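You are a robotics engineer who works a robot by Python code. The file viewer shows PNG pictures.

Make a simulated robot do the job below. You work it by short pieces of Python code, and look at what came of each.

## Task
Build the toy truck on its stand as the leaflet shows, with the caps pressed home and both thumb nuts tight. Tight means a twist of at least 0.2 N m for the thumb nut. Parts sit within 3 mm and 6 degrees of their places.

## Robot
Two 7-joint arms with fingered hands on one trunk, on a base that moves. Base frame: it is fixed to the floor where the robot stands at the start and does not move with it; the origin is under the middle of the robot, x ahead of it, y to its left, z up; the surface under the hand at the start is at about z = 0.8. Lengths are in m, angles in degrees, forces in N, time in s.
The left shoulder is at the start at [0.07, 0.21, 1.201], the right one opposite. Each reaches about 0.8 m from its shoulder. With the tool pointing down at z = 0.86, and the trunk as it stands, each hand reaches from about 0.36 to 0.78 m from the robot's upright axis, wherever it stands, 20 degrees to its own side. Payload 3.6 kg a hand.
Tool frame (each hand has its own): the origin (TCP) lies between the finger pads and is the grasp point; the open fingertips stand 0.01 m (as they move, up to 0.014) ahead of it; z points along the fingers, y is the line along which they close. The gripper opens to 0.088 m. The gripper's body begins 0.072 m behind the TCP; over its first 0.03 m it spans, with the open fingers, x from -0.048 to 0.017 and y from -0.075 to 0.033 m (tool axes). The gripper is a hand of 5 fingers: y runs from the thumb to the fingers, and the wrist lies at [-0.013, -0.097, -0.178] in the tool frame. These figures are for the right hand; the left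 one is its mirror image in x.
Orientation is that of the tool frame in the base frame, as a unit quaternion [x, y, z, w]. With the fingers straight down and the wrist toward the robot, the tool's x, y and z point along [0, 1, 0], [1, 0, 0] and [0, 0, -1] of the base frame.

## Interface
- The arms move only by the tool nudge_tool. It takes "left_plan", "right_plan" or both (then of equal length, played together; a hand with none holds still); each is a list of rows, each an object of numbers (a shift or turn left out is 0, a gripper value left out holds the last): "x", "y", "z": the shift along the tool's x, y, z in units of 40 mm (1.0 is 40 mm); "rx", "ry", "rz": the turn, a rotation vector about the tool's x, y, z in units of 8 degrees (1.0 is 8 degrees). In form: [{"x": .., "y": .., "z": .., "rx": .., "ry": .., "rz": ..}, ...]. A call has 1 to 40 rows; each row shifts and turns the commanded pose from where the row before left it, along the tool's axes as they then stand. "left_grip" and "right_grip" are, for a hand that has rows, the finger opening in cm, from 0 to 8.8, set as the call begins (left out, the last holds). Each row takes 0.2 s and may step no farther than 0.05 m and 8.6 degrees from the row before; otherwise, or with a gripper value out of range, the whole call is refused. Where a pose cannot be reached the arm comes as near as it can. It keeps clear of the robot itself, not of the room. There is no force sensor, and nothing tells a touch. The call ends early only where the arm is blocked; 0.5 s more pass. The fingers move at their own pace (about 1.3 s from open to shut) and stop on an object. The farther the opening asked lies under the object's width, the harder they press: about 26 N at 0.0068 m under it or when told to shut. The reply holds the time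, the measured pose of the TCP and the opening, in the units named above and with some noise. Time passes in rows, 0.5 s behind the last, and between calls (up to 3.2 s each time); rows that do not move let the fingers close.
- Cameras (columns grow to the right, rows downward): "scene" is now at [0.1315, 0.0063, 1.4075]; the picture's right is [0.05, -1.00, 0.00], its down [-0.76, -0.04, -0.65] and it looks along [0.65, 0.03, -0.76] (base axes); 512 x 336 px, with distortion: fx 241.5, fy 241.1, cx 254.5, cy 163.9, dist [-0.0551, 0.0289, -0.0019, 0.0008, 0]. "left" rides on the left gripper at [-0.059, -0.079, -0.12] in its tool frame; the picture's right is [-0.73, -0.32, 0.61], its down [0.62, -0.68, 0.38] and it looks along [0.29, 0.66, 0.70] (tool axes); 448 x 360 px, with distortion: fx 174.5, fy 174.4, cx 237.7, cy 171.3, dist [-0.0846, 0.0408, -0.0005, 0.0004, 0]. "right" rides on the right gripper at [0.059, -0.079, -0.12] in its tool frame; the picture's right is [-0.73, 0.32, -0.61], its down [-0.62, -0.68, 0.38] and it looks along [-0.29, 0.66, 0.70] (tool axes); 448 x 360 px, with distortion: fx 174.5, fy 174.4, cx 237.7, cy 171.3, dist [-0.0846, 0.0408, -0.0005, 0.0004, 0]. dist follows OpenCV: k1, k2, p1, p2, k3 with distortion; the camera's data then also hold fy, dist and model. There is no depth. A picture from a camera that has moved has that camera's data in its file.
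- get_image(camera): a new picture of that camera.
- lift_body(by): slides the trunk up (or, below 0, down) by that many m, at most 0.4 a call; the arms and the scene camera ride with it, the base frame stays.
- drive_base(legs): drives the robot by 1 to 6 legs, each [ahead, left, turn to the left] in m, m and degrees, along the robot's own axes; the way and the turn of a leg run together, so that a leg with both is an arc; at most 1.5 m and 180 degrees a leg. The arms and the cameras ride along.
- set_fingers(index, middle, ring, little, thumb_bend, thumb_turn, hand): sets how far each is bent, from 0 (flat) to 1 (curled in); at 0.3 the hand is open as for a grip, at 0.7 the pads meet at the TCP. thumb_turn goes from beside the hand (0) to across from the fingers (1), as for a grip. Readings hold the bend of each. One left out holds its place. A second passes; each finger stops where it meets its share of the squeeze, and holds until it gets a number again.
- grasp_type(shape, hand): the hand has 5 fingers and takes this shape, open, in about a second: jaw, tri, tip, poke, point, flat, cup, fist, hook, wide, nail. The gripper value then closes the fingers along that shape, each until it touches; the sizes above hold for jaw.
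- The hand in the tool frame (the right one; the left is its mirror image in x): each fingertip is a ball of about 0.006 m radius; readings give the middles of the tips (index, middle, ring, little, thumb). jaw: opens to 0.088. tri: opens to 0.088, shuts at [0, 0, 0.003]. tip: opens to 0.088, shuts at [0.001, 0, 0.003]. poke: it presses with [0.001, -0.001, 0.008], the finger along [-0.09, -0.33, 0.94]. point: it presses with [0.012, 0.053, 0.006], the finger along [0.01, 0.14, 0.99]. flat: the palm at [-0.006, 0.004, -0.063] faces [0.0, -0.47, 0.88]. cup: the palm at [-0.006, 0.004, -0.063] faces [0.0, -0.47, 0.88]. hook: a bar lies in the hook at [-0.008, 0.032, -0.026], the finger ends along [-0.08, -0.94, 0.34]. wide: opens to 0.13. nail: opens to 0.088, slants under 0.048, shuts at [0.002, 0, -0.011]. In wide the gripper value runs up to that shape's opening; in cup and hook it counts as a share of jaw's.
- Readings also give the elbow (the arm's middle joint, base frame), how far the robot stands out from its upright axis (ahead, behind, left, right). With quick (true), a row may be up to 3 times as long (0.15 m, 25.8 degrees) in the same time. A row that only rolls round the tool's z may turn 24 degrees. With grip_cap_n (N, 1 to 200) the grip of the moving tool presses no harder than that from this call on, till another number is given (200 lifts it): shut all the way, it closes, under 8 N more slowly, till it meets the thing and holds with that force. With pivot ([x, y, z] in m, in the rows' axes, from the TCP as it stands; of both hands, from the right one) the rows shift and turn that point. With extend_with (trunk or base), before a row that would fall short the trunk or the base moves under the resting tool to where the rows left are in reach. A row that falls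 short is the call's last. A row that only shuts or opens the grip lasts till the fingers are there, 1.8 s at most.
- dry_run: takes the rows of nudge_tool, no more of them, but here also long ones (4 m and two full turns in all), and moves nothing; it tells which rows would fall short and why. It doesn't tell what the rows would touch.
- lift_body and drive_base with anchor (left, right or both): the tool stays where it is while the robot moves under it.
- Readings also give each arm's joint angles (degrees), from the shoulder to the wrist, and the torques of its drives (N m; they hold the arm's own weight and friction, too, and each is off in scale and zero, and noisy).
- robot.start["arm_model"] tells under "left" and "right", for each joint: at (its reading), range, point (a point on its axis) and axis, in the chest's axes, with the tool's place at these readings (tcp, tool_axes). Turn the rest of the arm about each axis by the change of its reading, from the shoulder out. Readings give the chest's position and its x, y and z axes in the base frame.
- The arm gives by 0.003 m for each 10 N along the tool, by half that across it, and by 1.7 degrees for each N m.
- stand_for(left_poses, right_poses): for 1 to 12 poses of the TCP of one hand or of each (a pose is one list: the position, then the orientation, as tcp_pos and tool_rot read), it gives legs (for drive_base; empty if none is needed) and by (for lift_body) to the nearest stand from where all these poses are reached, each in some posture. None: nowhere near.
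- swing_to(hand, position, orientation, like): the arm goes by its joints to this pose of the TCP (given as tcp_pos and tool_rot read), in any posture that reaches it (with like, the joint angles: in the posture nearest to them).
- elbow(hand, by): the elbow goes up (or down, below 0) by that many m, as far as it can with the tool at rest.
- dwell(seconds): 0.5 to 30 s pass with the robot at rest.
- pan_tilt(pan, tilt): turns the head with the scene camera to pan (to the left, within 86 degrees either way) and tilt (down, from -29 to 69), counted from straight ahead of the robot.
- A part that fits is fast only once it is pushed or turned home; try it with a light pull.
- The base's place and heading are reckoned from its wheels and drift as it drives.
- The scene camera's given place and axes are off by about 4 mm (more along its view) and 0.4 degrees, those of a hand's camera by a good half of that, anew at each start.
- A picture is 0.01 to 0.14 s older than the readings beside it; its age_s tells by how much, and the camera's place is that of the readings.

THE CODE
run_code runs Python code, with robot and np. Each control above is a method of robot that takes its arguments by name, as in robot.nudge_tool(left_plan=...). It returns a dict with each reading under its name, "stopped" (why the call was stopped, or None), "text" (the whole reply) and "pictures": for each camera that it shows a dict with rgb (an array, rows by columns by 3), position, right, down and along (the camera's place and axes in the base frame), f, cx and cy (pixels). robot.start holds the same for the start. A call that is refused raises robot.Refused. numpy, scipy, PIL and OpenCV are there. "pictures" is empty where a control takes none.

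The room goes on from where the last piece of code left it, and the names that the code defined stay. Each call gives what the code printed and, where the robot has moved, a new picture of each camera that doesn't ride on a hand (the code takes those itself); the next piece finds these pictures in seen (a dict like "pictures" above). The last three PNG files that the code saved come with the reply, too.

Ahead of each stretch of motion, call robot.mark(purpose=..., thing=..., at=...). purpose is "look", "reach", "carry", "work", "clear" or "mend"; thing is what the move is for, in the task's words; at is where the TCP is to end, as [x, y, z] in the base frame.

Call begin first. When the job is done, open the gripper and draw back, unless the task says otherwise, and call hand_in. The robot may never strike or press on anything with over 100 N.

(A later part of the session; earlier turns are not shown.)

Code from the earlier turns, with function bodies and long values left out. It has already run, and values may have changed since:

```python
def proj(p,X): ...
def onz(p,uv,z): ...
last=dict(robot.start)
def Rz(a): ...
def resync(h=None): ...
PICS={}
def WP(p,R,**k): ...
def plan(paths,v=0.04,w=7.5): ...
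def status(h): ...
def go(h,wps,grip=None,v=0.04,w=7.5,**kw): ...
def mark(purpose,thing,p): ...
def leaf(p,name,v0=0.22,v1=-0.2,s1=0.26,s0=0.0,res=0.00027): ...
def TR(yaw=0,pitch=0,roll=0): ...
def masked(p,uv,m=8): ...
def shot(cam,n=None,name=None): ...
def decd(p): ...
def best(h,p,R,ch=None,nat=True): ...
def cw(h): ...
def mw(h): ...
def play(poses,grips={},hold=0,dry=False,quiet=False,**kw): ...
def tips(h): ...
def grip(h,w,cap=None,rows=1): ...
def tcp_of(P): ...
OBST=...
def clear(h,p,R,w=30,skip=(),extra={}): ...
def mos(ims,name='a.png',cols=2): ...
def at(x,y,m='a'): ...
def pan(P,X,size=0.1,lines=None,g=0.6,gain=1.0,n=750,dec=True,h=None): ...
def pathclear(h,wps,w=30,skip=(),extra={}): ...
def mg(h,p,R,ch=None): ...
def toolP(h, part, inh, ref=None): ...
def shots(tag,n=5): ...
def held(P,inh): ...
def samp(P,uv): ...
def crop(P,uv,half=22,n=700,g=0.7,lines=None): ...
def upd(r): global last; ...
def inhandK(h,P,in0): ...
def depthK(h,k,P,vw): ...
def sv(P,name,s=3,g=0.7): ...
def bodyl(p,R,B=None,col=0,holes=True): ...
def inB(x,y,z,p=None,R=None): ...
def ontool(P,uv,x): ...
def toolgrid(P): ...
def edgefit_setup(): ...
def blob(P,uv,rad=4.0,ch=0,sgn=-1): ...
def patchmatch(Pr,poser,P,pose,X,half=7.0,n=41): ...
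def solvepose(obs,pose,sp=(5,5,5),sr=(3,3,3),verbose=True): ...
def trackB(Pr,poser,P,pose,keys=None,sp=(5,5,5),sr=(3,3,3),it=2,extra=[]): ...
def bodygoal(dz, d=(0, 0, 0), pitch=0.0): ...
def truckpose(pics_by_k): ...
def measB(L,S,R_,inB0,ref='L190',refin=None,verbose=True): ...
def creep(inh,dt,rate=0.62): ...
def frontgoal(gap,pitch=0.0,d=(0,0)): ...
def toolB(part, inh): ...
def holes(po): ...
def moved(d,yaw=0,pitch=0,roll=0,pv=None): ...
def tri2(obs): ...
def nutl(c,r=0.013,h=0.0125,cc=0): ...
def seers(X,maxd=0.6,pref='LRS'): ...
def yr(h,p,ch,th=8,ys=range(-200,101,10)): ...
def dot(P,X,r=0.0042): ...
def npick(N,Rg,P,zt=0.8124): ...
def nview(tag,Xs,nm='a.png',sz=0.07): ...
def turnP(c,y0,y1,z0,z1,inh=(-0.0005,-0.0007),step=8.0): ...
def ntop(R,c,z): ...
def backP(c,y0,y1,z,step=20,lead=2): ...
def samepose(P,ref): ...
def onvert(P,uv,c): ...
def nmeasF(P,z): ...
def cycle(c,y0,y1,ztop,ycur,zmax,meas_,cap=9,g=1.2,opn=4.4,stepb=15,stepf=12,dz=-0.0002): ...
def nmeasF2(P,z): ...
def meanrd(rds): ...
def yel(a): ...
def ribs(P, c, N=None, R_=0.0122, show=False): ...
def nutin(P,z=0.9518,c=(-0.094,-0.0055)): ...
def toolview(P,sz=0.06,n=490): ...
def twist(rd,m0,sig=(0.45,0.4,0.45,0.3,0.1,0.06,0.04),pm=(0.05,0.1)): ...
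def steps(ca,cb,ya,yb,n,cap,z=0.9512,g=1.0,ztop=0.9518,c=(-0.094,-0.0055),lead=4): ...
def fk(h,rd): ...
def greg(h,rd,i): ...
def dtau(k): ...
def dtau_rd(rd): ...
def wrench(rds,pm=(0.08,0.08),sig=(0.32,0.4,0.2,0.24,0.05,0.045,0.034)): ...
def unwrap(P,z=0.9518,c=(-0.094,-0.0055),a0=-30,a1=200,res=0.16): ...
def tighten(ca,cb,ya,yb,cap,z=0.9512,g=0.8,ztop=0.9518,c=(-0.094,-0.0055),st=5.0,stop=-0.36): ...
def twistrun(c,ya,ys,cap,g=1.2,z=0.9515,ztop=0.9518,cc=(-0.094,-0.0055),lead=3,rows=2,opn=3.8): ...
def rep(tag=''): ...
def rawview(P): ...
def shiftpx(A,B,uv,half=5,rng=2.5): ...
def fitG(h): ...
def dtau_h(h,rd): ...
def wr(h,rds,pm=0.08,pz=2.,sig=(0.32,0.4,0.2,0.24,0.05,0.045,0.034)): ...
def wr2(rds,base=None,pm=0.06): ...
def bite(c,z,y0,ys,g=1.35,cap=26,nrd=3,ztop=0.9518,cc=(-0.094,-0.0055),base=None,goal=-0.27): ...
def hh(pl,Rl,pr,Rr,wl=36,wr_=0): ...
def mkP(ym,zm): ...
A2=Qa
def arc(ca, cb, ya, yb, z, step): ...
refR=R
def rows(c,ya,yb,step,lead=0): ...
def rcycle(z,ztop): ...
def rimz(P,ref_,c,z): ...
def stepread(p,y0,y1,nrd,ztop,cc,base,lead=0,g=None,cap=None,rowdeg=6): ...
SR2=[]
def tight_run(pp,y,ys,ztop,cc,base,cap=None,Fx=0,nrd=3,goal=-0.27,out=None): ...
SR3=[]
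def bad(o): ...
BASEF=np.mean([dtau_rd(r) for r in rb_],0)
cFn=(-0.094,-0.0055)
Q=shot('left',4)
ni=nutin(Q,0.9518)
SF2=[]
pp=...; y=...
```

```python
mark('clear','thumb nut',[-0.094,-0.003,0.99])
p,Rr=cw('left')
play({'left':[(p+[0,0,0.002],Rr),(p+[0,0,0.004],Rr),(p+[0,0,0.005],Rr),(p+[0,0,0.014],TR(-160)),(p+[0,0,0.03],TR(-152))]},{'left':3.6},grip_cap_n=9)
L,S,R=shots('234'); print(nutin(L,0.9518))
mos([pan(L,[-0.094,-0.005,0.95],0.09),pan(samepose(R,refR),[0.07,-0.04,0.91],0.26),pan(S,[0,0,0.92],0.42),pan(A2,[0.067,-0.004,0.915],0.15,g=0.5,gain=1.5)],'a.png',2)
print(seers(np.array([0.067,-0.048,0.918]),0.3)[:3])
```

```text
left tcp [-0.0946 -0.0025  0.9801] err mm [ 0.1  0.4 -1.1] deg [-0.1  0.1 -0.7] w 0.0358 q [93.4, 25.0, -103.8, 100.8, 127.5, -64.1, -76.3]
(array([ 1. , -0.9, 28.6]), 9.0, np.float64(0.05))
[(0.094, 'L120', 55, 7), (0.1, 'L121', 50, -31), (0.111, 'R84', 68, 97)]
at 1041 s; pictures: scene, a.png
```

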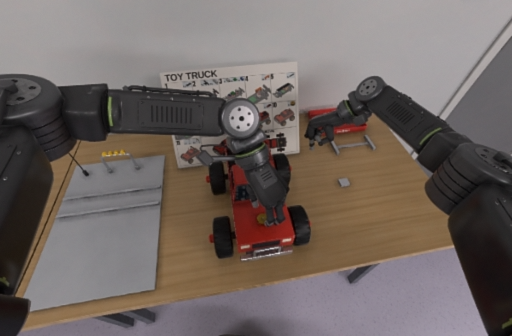

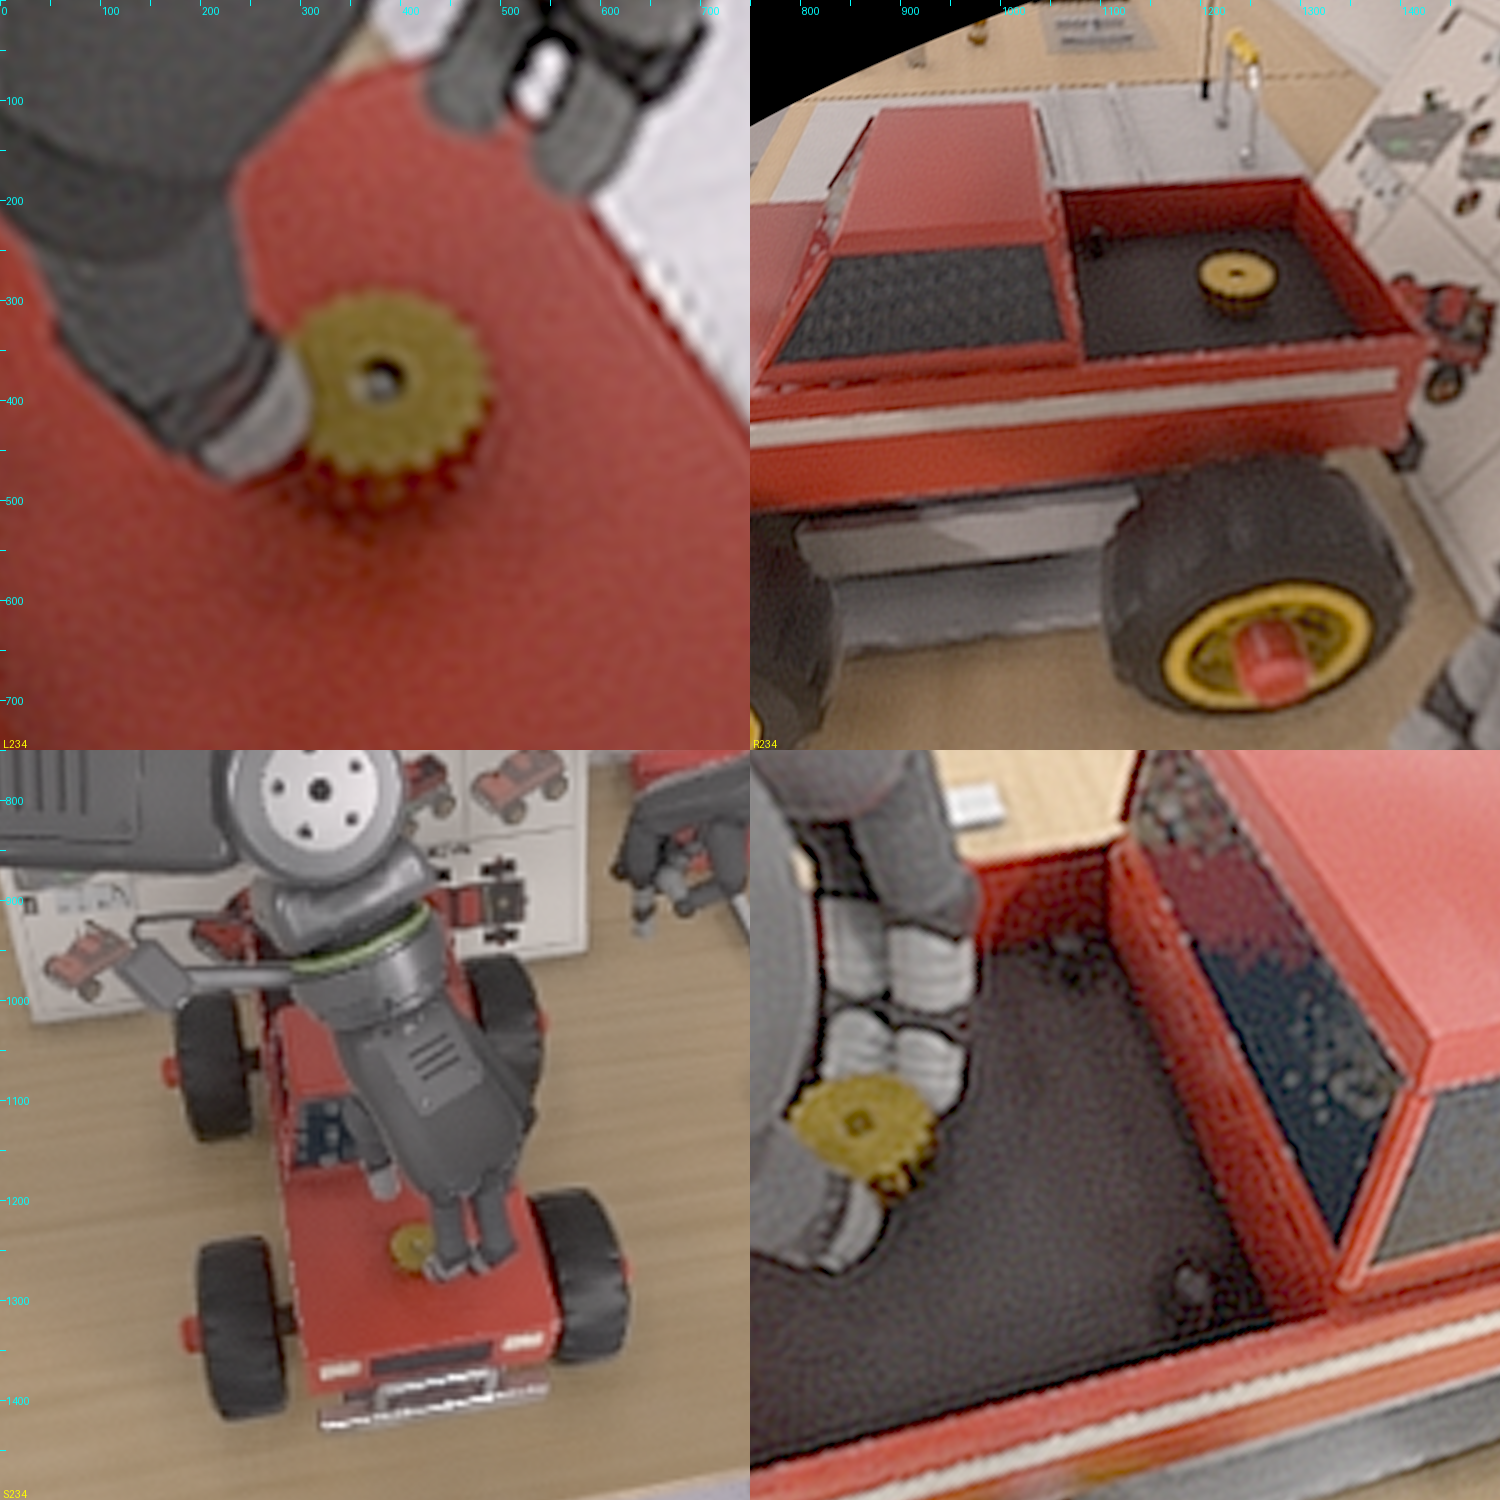

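```python
Ravg=dict(samepose(PICS['R234'],PICS['R234'])); Ravg['rgb']=shot('right',60)['rgb']; Ravg.pop('dec',None)
PL=np.array([0.067,0.040,0.918]); PR=np.array([0.067,-0.048,0.918])
def seeb(X):
    o=[]
    for k_,P in PICS.items():
        if P.get('t',0)>655 and k_[0] in 'LR':
            d=X-P['position']
            if d@P['along']>0.03:
                uv=proj(P,X).ravel()
                if 5<uv[0]<443 and 5<uv[1]<355 and not masked(P,uv,3): o.append((k_,round(float(np.linalg.norm(d)),2),int(np.degrees(np.arctan2(d[1],d[0])))))
    return o
print(seeb(PL)); print(seeb(PR))
print([(round(float(np.degrees(np.arctan2(*(PL-o[0]['position'])[[1,0]]))))) for o in SR3+SR2])
mos([pan(Ravg,PL,0.04,n=490,g=0.6,gain=3),pan(A2,PL,0.04,n=490,g=0.6,gain=3),pan(A2,PR,0.04,n=490,g=0.6,gain=3),pan(PICS['L231'],PL,0.04,n=490,g=0.6,gain=3),pan(PICS['L231'],PR,0.04,n=490,g=0.6,gain=3),pan(SR3[-1][0],PR,0.04,n=490,g=0.6,gain=3),pan(PICS['L199'],PR,0.04,n=490,g=0.6,gain=3),pan(PICS['L224'],PL,0.04,n=490,g=0.6,gain=3),pan(PICS['L224'],PR,0.04,n=490,g=0.6,gain=3)],'a.png',3)
```

```text
[('L196', 0.21, -18), ('R196', 0.34, 65), ('L197', 0.2, -18), ('R197', 0.34, 64), ('R198', 0.36, 71), ('L199', 0.31, -72), ('R199', 0.36, 71), ('R200', 0.34, 57), ('R201', 0.34, 57), ('R202', 0.34, 57), ('R203', 0.34, 57), ('R204', 0.34, 57), ('R205', 0.34, 57), ('R206', 0.34, 57), ('R207', 0.34, 57), ('R208', 0.34, 57), ('R209', 0.34, 57), ('R210', 0.34, 57), ('R211', 0.35, 57), ('R212', 0.34, 57), ('R213', 0.34, 57), ('R214a', 0.34, 57), ('R214', 0.34, 57), ('R215', 0.34, 57), ('R216', 0.35, 57), ('R217', 0.34, 57), ('R219', 0.32, 84), ('L220', 0.18, 71), ('R220', 0.32, 84), ('L221', 0.18, 73), ('R221', 0.32, 84), ('L222', 0.17, 73), ('R222', 0.32, 84), ('R223', 0.32, 84), ('L224', 0.18, 87), ('R224',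 0.32, 84), ('L225', 0.18, 88), ('R225', 0.32, 84), ('L226', 0.18, 87), ('R226', 0.32, 84), ('L227', 0.18, 87), ('R227', 0.32, 84), ('L228', 0.18, 87), ('R228', 0.32, 84), ('L229', 0.17, 78), ('R229', 0.32, 84), ('L230', 0.16, 69), ('R230', 0.32, 84), ('L231', 0.15, 47), ('R231', 0.32, 84), ('R234', 0.32, 84)]
[('R196', 0.29, 53), ('R197', 0.29, 53), ('L198', 0.28, -25), ('R198', 0.29, 65), ('L199', 0.37, -77), ('R199', 0.29, 65), ('R200', 0.28, 46), ('L201', 0.3, 0), ('R201', 0.28, 46), ('L202', 0.29, 0), ('R202', 0.28, 46), ('L203', 0.29, 0), ('R203', 0.28, 46), ('R204', 0.28, 46), ('L205', 0.29, 0), ('R205', 0.28, 46), ('R206', 0.28, 46), ('R207', 0.28, 46), ('R208', 0.28, 46), ('R209', 0.28, 47), ('L210', 0.26, -41), ('R210', 0.28, 46), ('R211', 0.28, 46), ('L212', 0.26, -40), ('R212', 0.28, 46), ('L213', 0.27, -40), ('R213', 0.28, 47), ('R214a', 0.28, 46), ('R214', 0.28, 47), ('R215', 0.28, 46), ('R216', 0.28, 46), ('R217', 0.28, 46), ('R219', 0.25, 81), ('L220', 0.15, 23), ('R220', 0.25, 81), ('L221', 0.14, 30), ('R221', 0.25, 81), ('L222', 0.13, 31), ('R222', 0.25, 81), ('R223', 0.25, 81), ('L224', 0.13, 82), ('R224', 0.25, 82), ('L225', 0.13, 84), ('R225', 0.25, 81), ('L226', 0.13, 81), ('R226', 0.25, 82), ('L227', 0.13, 82), ('R227', 0.25, 81), ('L228', 0.13, 82), ('R228', 0.25, 81), ('L229', 0.13, 48), ('R229', 0.25, 82), ('L230', 0.13, 16), ('R230', 0.25, 81), ('L231', 0.15, -32), ('R231', 0.25, 81), ('L232', 0.28, -33), ('L233', 0.28, -36), ('R234', 0.25, 81)]
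[37, 31, 23, 13, 69, 65, 59, 54, 49, 42]
at 1041 s; pictures: a.png
```

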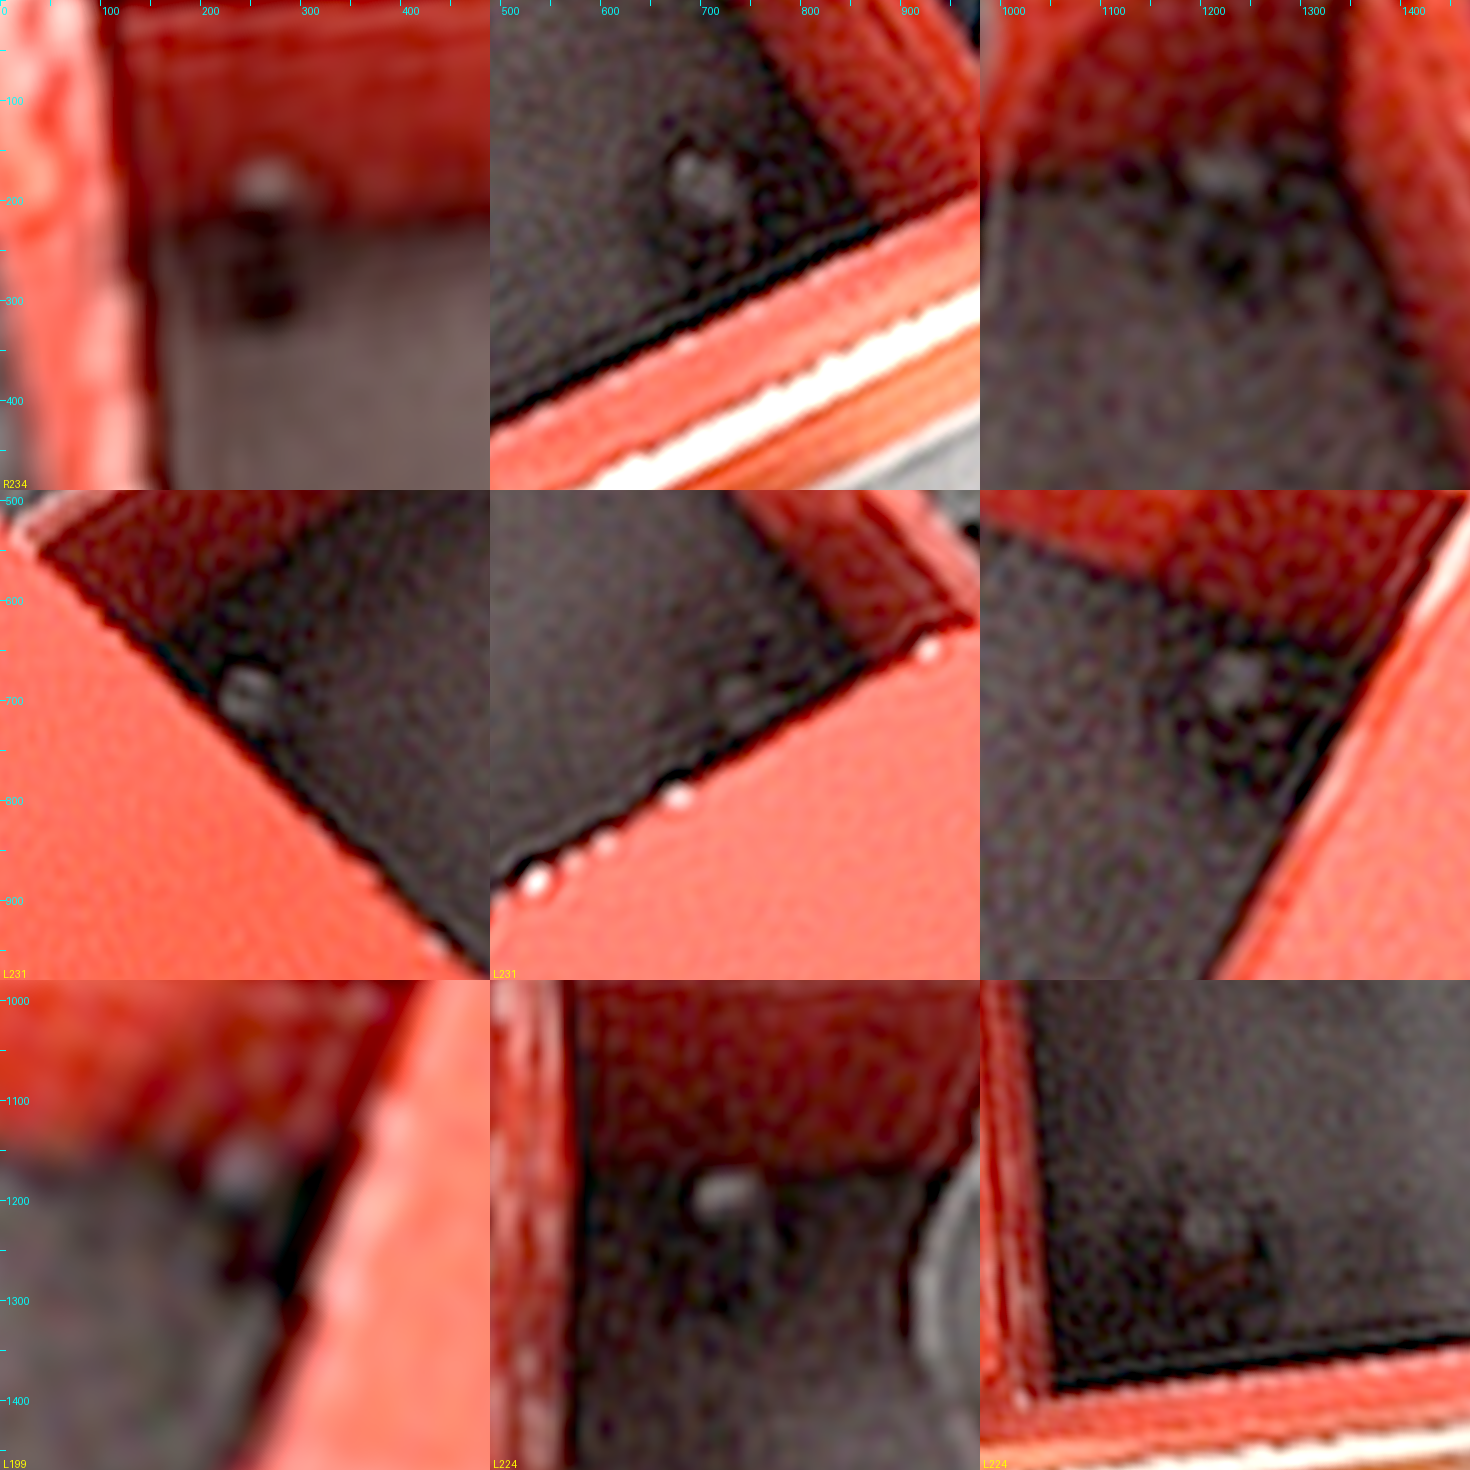

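```python
obL=[at(268,185),at(704,183),at(247,696),at(727,1196)]
obR=[at(1226,172),at(736,694),at(1238,678),at(241,1178),at(1205,1227)]
XL,e=tri2(obL); print(XL*1000,e); XR,e=tri2(obR); print(XR*1000,e)
print([(onz(P,uv,0.9238)*1000).round(1)[:2] for P,uv in obL]); print([(onz(P,uv,0.9238)*1000).round(1)[:2] for P,uv in obR])
# the rear nut as seen in the same pictures
for P,z in ((Ravg,0.9262),(A2,0.9300),(PICS['L231'],0.9262),(PICS['L224'],0.9300),(SR3[-1][0],0.9262)):
    print(ribs(P,[0.116,-0.0055,z],18)[3])
def barl(c,R=np.eye(3),hw=44.0,H=75,col=0):
    # c: middle between the sleeves' bottoms
    f=lambda pts:(np.array(pts)/1000)@R.T+c; o=[]
    o.append((f([(0,-hw,0),(0,-hw,H-8),(0,-hw+8,H),(0,hw-8,H),(0,hw,H-8),(0,hw,0)]),col))
    a=np.linspace(0,2*np.pi,24)
    for s in (-1,1):
        for z in (0,12): o.append((f(np.c_[5.5*np.cos(a),s*hw+5.5*np.sin(a),z+0*a]),col+1))
    for y in (-28.5,-9.5,9.5,28.5):
        for x in (-5.5,5.5): o.append((f(np.c_[x+0*a,y+6.5*np.cos(a),H+10+6.5*np.sin(a)]),col+2))
    return o
cB=np.array([0.2318,0.3943,0.805]); RB_=Rz(-1.1)
ims=[pan(PICS[k_],cB+[0,0,0.05],0.14,n=740,lines=barl(cB,RB_)) for k_ in ('L141','L118','L54','L159')]
mos(ims,'b.png',2)
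```

```text
[ 67.4216  37.8165 924.7163] [array([-0.85, -0.13]), array([ 1.72, -0.13]), array([ 0.74, -2.86]), array([-1.06, -1.43])]
[ 66.7112 -49.2252 923.5755] [array([0.62, 0.56]), array([ 1.77, -0.23]), array([0.13, 0.73]), array([ 0.12, -0.92]), array([-1.41, -2.54])]
[array([68.8, 39.4]), array([67.8, 36.4]), array([67.3, 40.1]), array([66.3, 37.3])]
[array([ 66.4, -50.3]), array([ 67.8, -48.6]), array([ 66.7, -49.8]), array([ 67.1, -46.7]), array([ 65.2, -49.9])]
[116.2  -5.7 926.2]
[115.   -7.4 930. ]
[114.7  -4.3 926.2]
[114.6  -6.8 930. ]
[114.5  -4.8 926.2]
at 1041 s; pictures: b.png
```

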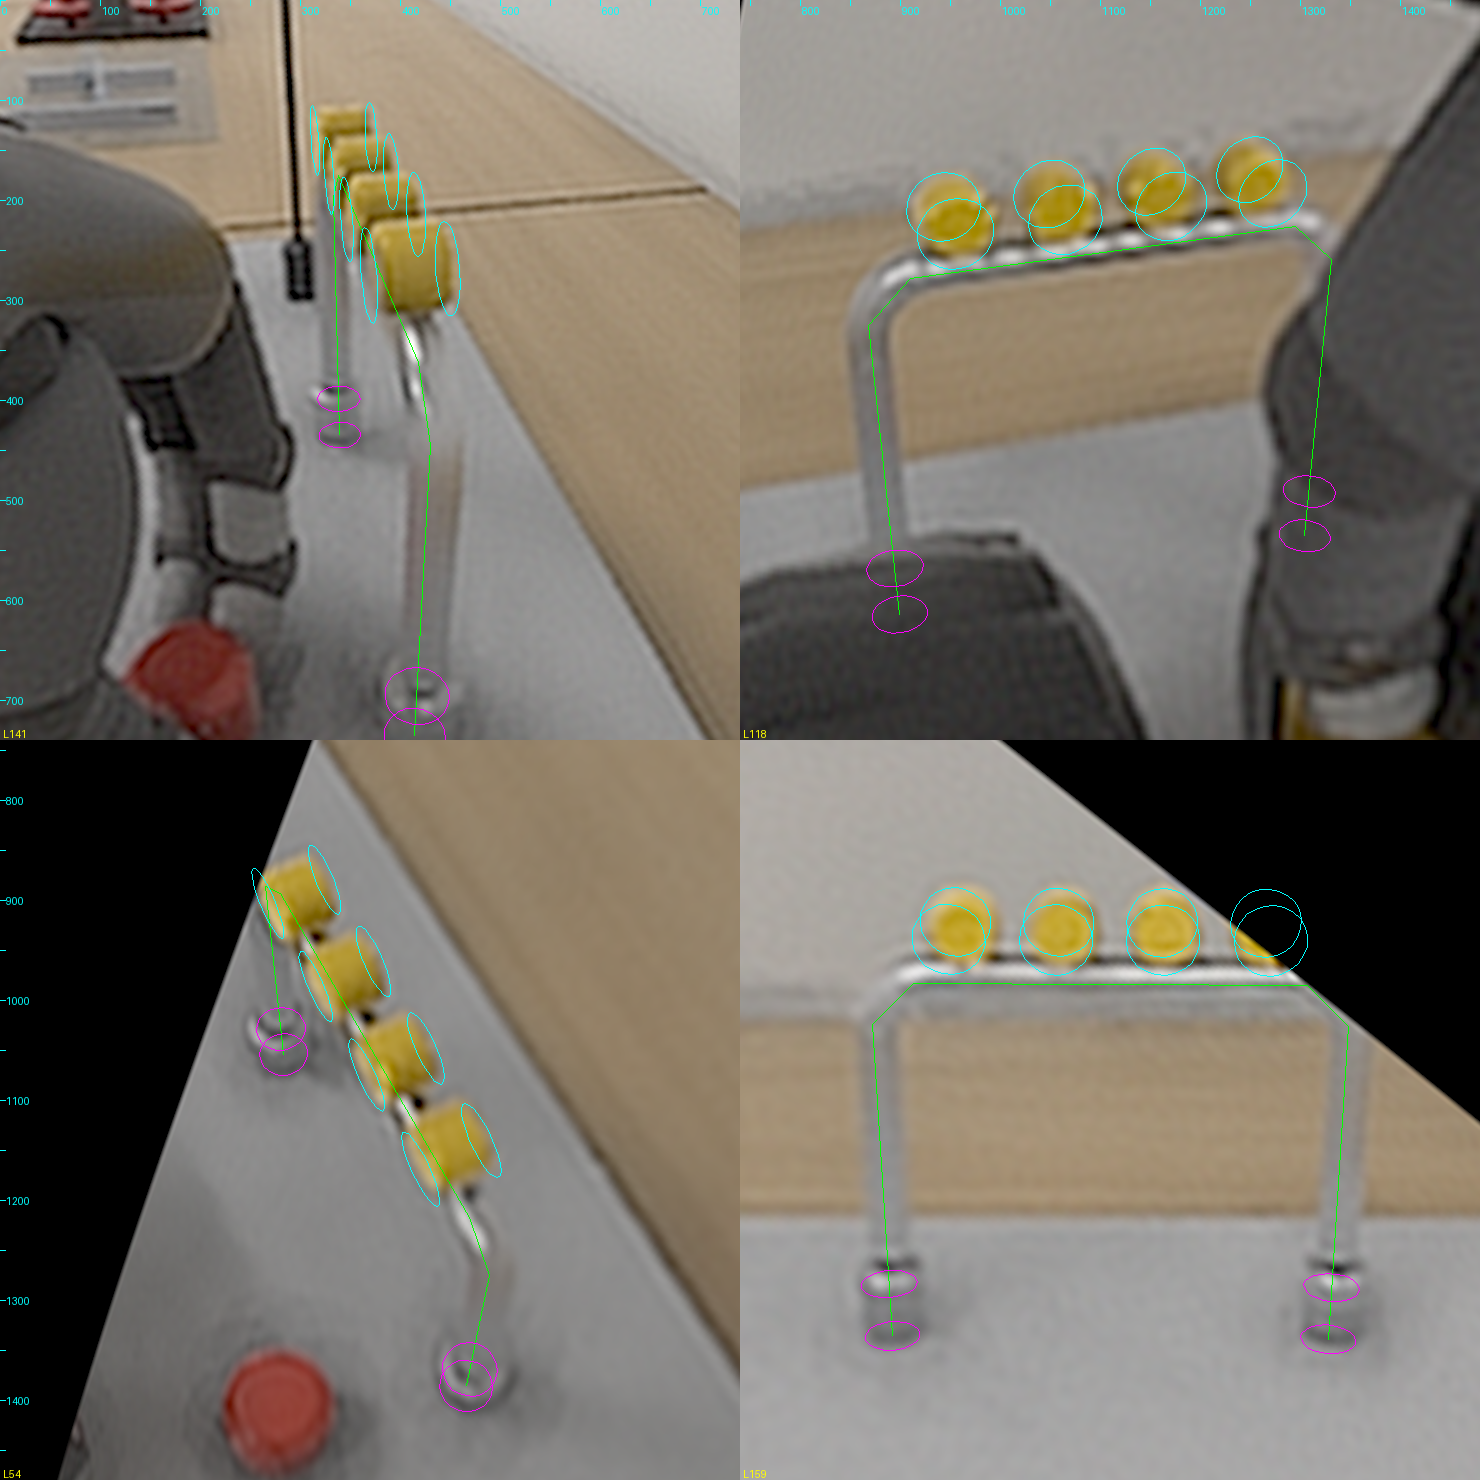

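```python
OBST['nutF']=(-107,-81,-18,8,938,953); OBST['nutR']=(102,128,-18,8,912,927); OBST['apeg']=(-55,-49,-56,-50,938,948)
RgB=TR(-1.1); pB=np.array([0.2318,0.3943,0.8935])
wl=[WP([-0.085,0.05,1.0],TR(-125)),WP([-0.02,0.2,1.0],TR(-70)),WP([0.15,0.36,0.975],TR(-20)),WP(pB+[0,0,0.035],RgB,v=0.02)]
print(pathclear('left',wl,34,skip=('table','mat')))
r=go('left',wl,dry=True,w=8.4,v=0.045)
print(best('left',pB,RgB),best('left',np.array([0.0673,-0.0055,1.0]),TR(0)))
```

```text
[(22, 'nutF', 1), (26, 'nutF', 1), (31, 'nutF', 1), (39, 'nutF', 1), (49, 'nutF', 1), (49, 'wind', 1), (49, 'cab', 1), (56, 'cab', 3), (69, 'cab', 3), (87, 'cab', 4), (98, 'wFL', 0), (113, 'wFL', 0), (129, 'wRL', 0), (141, 'wRL', 0), (161, 'wRL', 0), (142, 'rbT', 1), (113, 'rbT', 1), (91, 'rbT', 1), (76, 'rbT', 1), (61, 'rbT', 1), (47, 'rbT', 1), (37, 'rbT', 0), (28, 'rbT', 0), (25, 'rbT', 9)]
23 rows: every row is in reach
(45, [80, 64, -102, 74, 67, -36, 39], [-0.12, 0.5, 1.18]) (18, [117, 12, -128, 104, 70, -63, 112], [-0.06, 0.25, 1.33])
at 1041 s; pictures: scene
```

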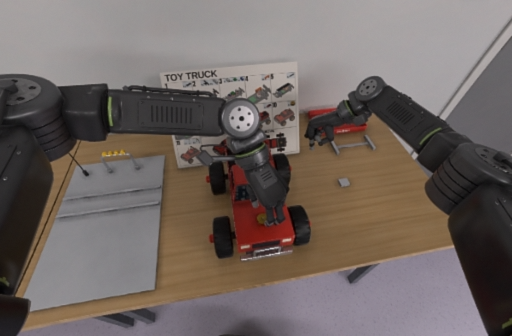

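```python
mark('reach','roll bar',pB)
go('left',wl,grip=3.2,w=8.4,v=0.045); tips('left')
L,S,R=shots('235')
mos([pan(L,cB+[0,0,0.06],0.14,lines=barl(cB,RB_,H=76)),pan(L,cB+[0,0,0.06],0.14),pan(S,cB+[0,0.04,0.06],0.3,lines=barl(cB,RB_,H=76)),pan(R,cB+[0,0.04,0.06],0.25,lines=barl(cB,RB_,H=76))],'a.png',2)
print(tcp_of(L)[0])
```

```text
left tcp [0.2346 0.3923 0.9252] err mm [ 2.8 -2.  -3.3] deg [-0.3 -0.2 -0.6] w 0.0321 q [94.2, 61.7, -118.5, 74.8, 74.4, -33.9, 39.4]
tri 0.0321 bend [0.55, 0.55, 0.95, 0.96, 0.54, 1.0] tips [[-6.8, 22.5, 4.2], [6.5, 22.3, 3.3], [20.6, -6.3, -45.7], [29.7, -7.0, -50.9], [-0.7, -23.1, 2.3]]
[0.2352 0.3922 0.9254]
at 1047 s; pictures: scene, a.png
```

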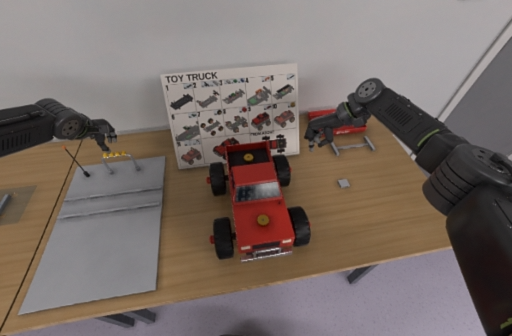

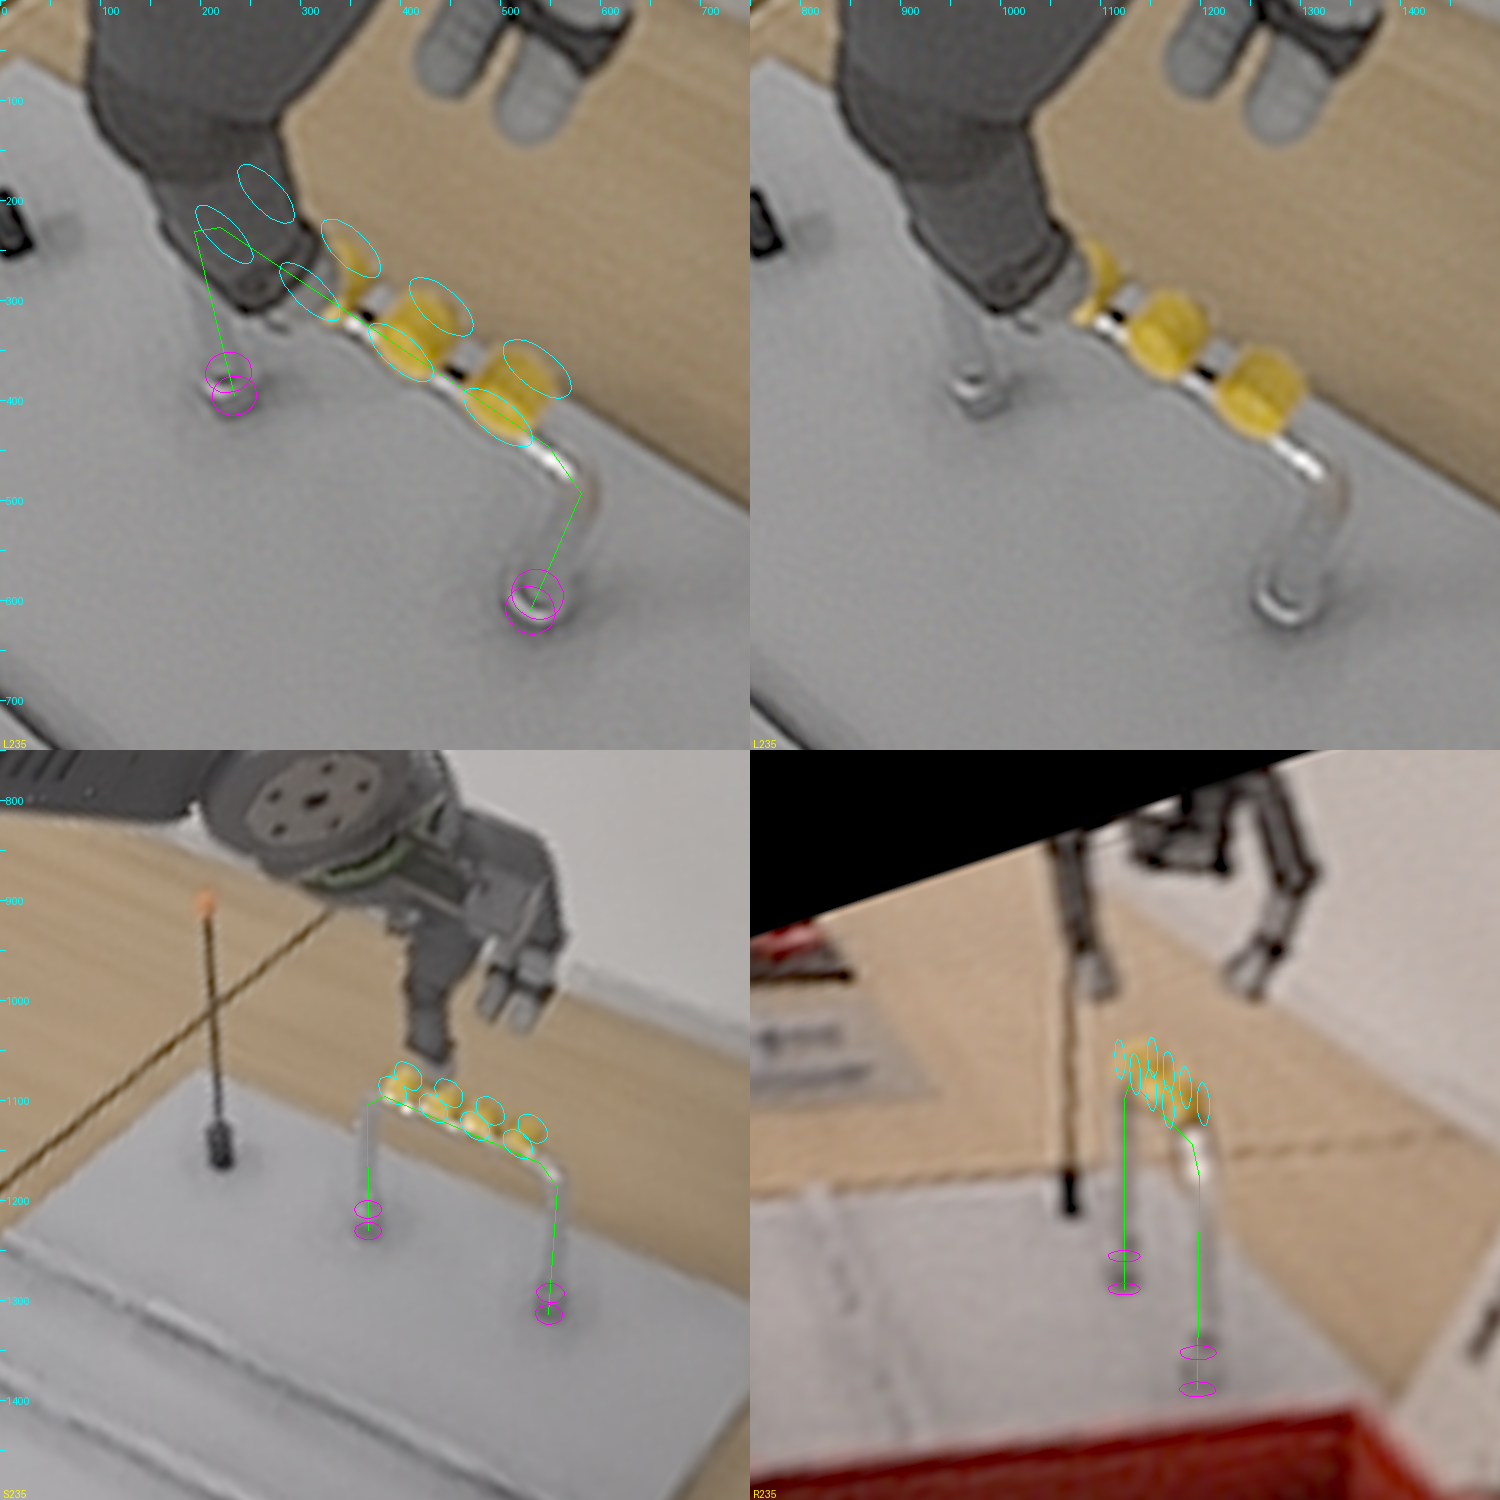

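```python
def ycent(P,X,r=0.0085):
    uv=proj(P,X).ravel(); rad=r*P['f']/((X-P['position'])@P['along'])
    g=np.arange(-rad*1.3,rad*1.3,0.25); GX,GY=np.meshgrid(g,g)
    for it in range(5):
        a=samp(P,uv+np.c_[GX.ravel(),GY.ravel()]); s=(a[:,:2].mean(1)-a[:,2])/(a[:,:2].mean(1)+5)
        w=np.clip((s-0.55*np.percentile(s,90)-0.15)/0.15,0,1).reshape(GX.shape)*(np.hypot(GX,GY)<rad*1.08)
        uv=uv+np.array([(w*GX).sum(),(w*GY).sum()])/max(w.sum(),1e-6)
    return uv
LAMP=[]
for yl,names in ((-28.5,['L235','L118','L54','S235','L141']),(-9.5,['L235','L118','L54','L159','S235']),(9.5,['L118','L54','L159','S235']),(28.5,['L118','L54','L159','S235'])):
    X=cB+RB_@np.array([0,yl/1000,0.086]); ob=[(PICS[k_],ycent(PICS[k_],X)) for k_ in names]; Y,e=tri2(ob); LAMP.append(Y); print((Y*1000).round(1),[x.tolist() for x in e])
print([(onz(L,ycent(L,Y),0.891)*1000).round(1) for Y in LAMP[:2]])
mos([pan(L,LAMP[0]*0.5+LAMP[1]*0.5,0.05,n=700),pan(L,cB+[0,-0.044,0.01],0.04,n=700)],'a.png',2)
```

```text
[231.2 367.4 891.6] [[-1.02, -0.37], [-0.85, -0.45], [-0.04, 0.75], [0.01, 0.27], [1.43, 1.29]]
[232.3 384.8 890.2] [[-0.38, -0.98], [-0.34, -0.71], [-0.08, -0.81], [-0.29, 0.32], [-0.38, 0.47]]
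[233.  402.6 889.8] [[-0.34, -0.71], [-0.19, -1.85], [0.01, 0.22], [-0.64, 0.24]]
[232.6 421.  890.1] [[-0.44, -0.6], [-0.44, -0.72], [-0.16, 0.29], [-0.14, 0.25]]
[array([230.6, 366.9, 891. ]), array([230.8, 384.7, 891. ])]
at 1047 s; pictures: a.png
```

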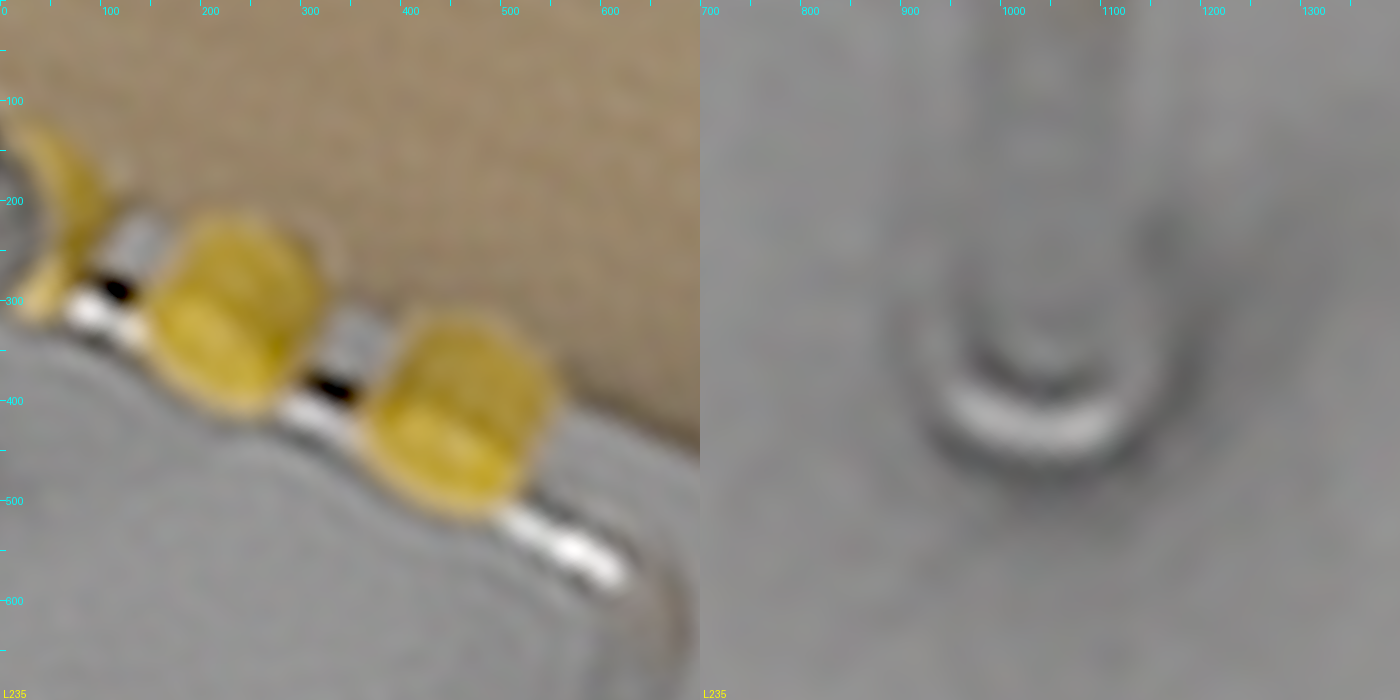

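```python
import inspect
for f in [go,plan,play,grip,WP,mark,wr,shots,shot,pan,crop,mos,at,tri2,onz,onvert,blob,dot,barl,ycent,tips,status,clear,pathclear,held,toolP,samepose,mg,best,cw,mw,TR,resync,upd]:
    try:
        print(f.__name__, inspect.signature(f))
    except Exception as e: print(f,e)
status()
print(cB,pB,LAMP)
```

```text
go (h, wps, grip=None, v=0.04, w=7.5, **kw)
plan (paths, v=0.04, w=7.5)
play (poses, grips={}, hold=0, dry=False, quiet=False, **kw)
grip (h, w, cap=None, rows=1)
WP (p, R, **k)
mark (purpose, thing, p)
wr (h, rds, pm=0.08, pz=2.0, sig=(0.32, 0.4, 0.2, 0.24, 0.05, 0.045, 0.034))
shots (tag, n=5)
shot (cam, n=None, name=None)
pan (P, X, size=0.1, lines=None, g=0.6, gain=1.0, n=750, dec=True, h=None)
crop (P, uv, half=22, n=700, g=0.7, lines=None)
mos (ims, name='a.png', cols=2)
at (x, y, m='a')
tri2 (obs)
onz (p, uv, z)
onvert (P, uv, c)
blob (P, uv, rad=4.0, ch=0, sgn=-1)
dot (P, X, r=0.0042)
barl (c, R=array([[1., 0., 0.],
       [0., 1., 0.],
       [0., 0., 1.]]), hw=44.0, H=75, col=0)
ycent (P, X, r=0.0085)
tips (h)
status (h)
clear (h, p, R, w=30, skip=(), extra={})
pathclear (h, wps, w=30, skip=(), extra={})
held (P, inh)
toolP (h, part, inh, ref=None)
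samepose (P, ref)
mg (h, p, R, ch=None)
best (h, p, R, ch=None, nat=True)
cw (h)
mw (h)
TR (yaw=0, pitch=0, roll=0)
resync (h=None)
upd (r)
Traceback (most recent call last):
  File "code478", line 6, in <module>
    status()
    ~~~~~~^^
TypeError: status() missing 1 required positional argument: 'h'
at 1047 s; pictures: none, as the robot has not moved
```

```python
status('left'); status('right')
print(cB,pB,LAMP)
L,S,R=shots('236')
print(tips('left'))
ims=[pan(L,np.array([0.2318,0.3943,0.89]),0.14,g=0.7),pan(S,np.array([0.2318,0.3943,0.86]),0.2),pan(S,np.array([0.067,-0.005,0.93]),0.25),pan(R,np.array([0.067,-0.005,0.92]),0.2)]
mos(ims,'a.png',2)
sv(L,'l.png') if False else None
```

```text
left tcp [0.2345 0.3923 0.9252] err mm [ 2.8 -2.  -3.3] deg [-0.3 -0.2 -0.6] w 0.0321 q [94.2, 61.7, -118.5, 74.8, 74.4, -33.9, 39.4]
right tcp [ 0.1042 -0.1881  0.9395] err mm [ 1.3  1.9 -0.5] deg [-0.   0.1 -0.1] w 0.0 q [74.8, 24.4, -78.4, 40.9, 118.2, -72.8, -50.2]
[0.2318 0.3943 0.805 ] [0.2318 0.3943 0.8935] [array([0.2312, 0.3674, 0.8916]), array([0.2323, 0.3848, 0.8902]), array([0.233 , 0.4026, 0.8898]), array([0.2326, 0.421 , 0.8901])]
tri 0.0321 bend [0.55, 0.55, 0.95, 0.96, 0.54, 1.0] tips [[-6.8, 22.5, 4.2], [6.5, 22.3, 3.3], [20.6, -6.3, -45.7], [29.7, -7.0, -50.9], [-0.7, -23.1, 2.3]]
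None
at 1047 s; pictures: a.png
```

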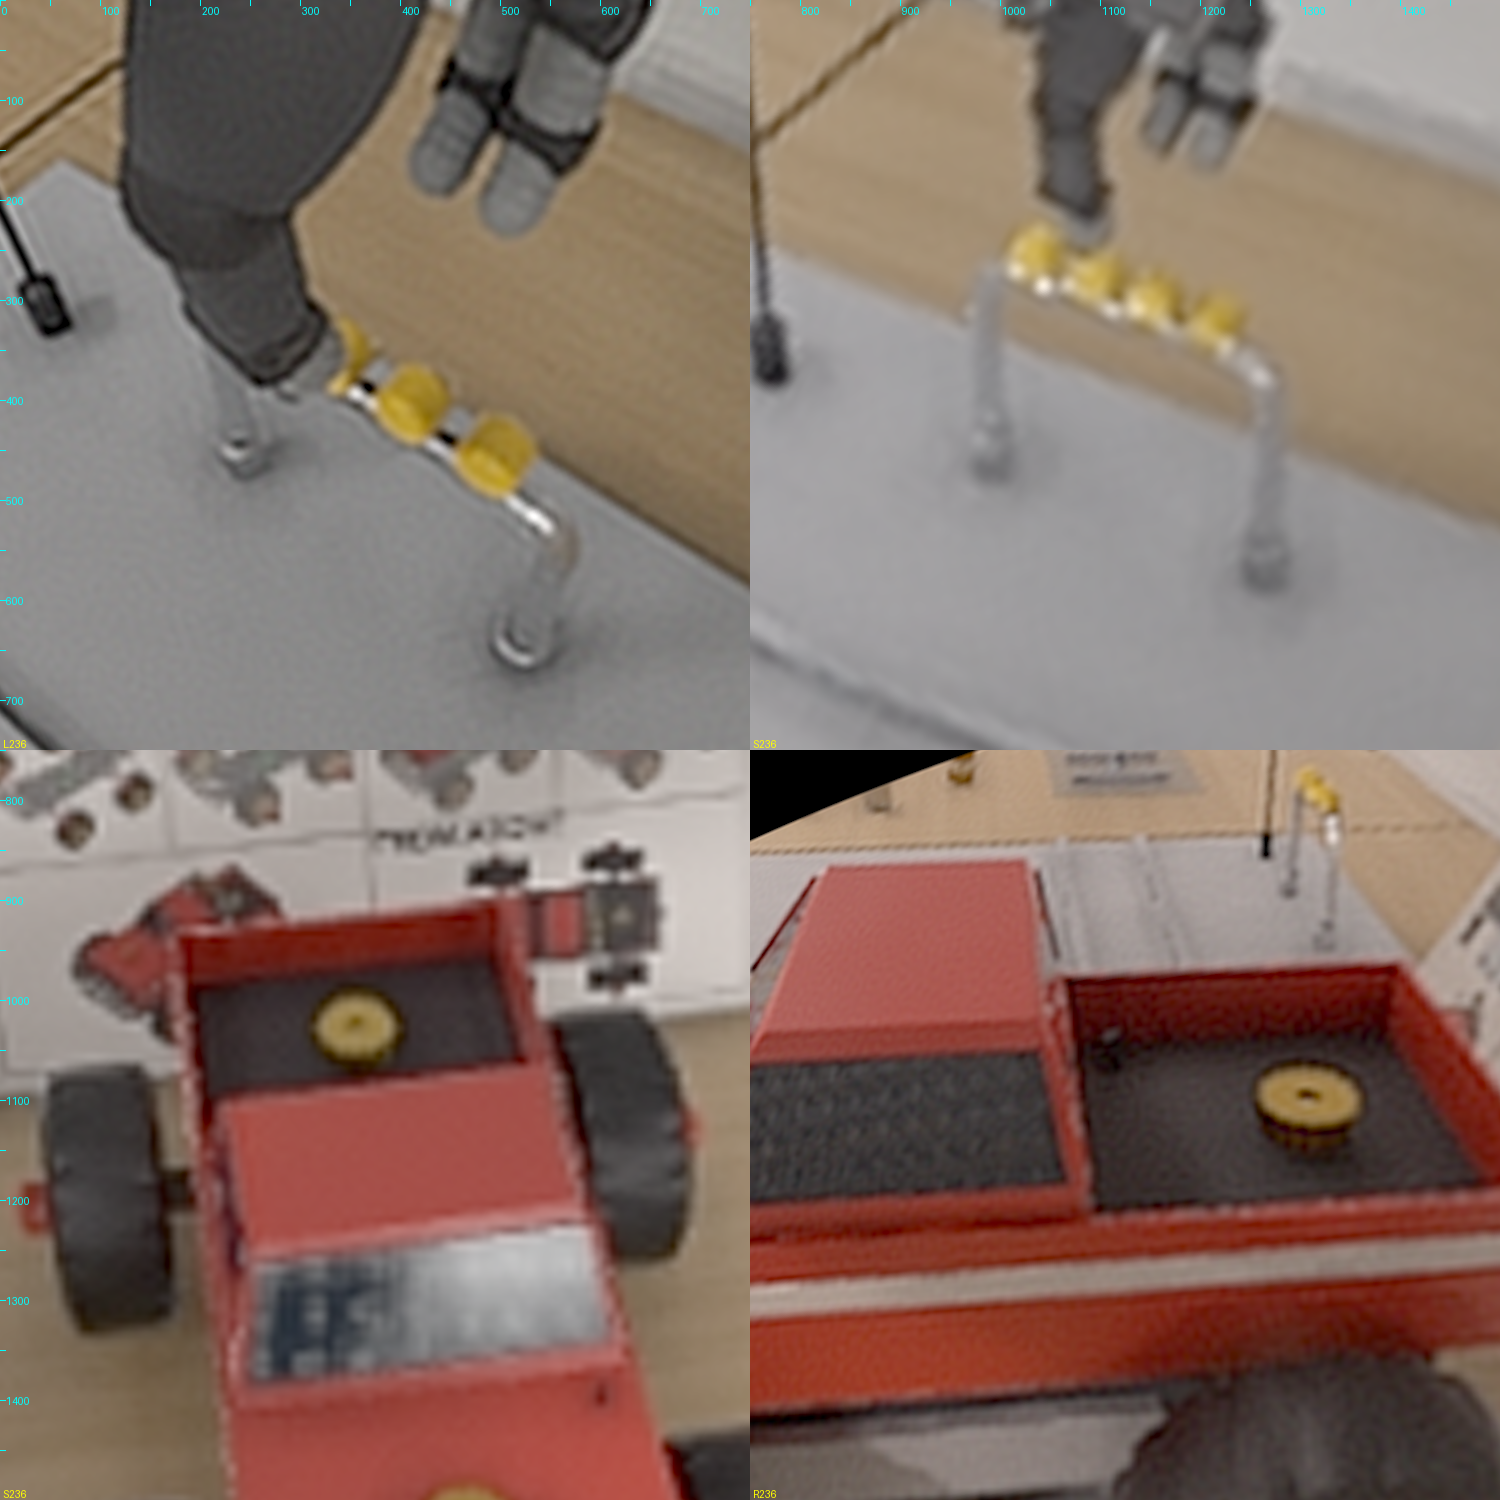

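```python
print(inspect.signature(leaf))
leaf(decd(PICS['R146']),'b.png')
```

```text
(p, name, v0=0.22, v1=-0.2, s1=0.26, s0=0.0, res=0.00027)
at 1047 s; pictures: b.png
```

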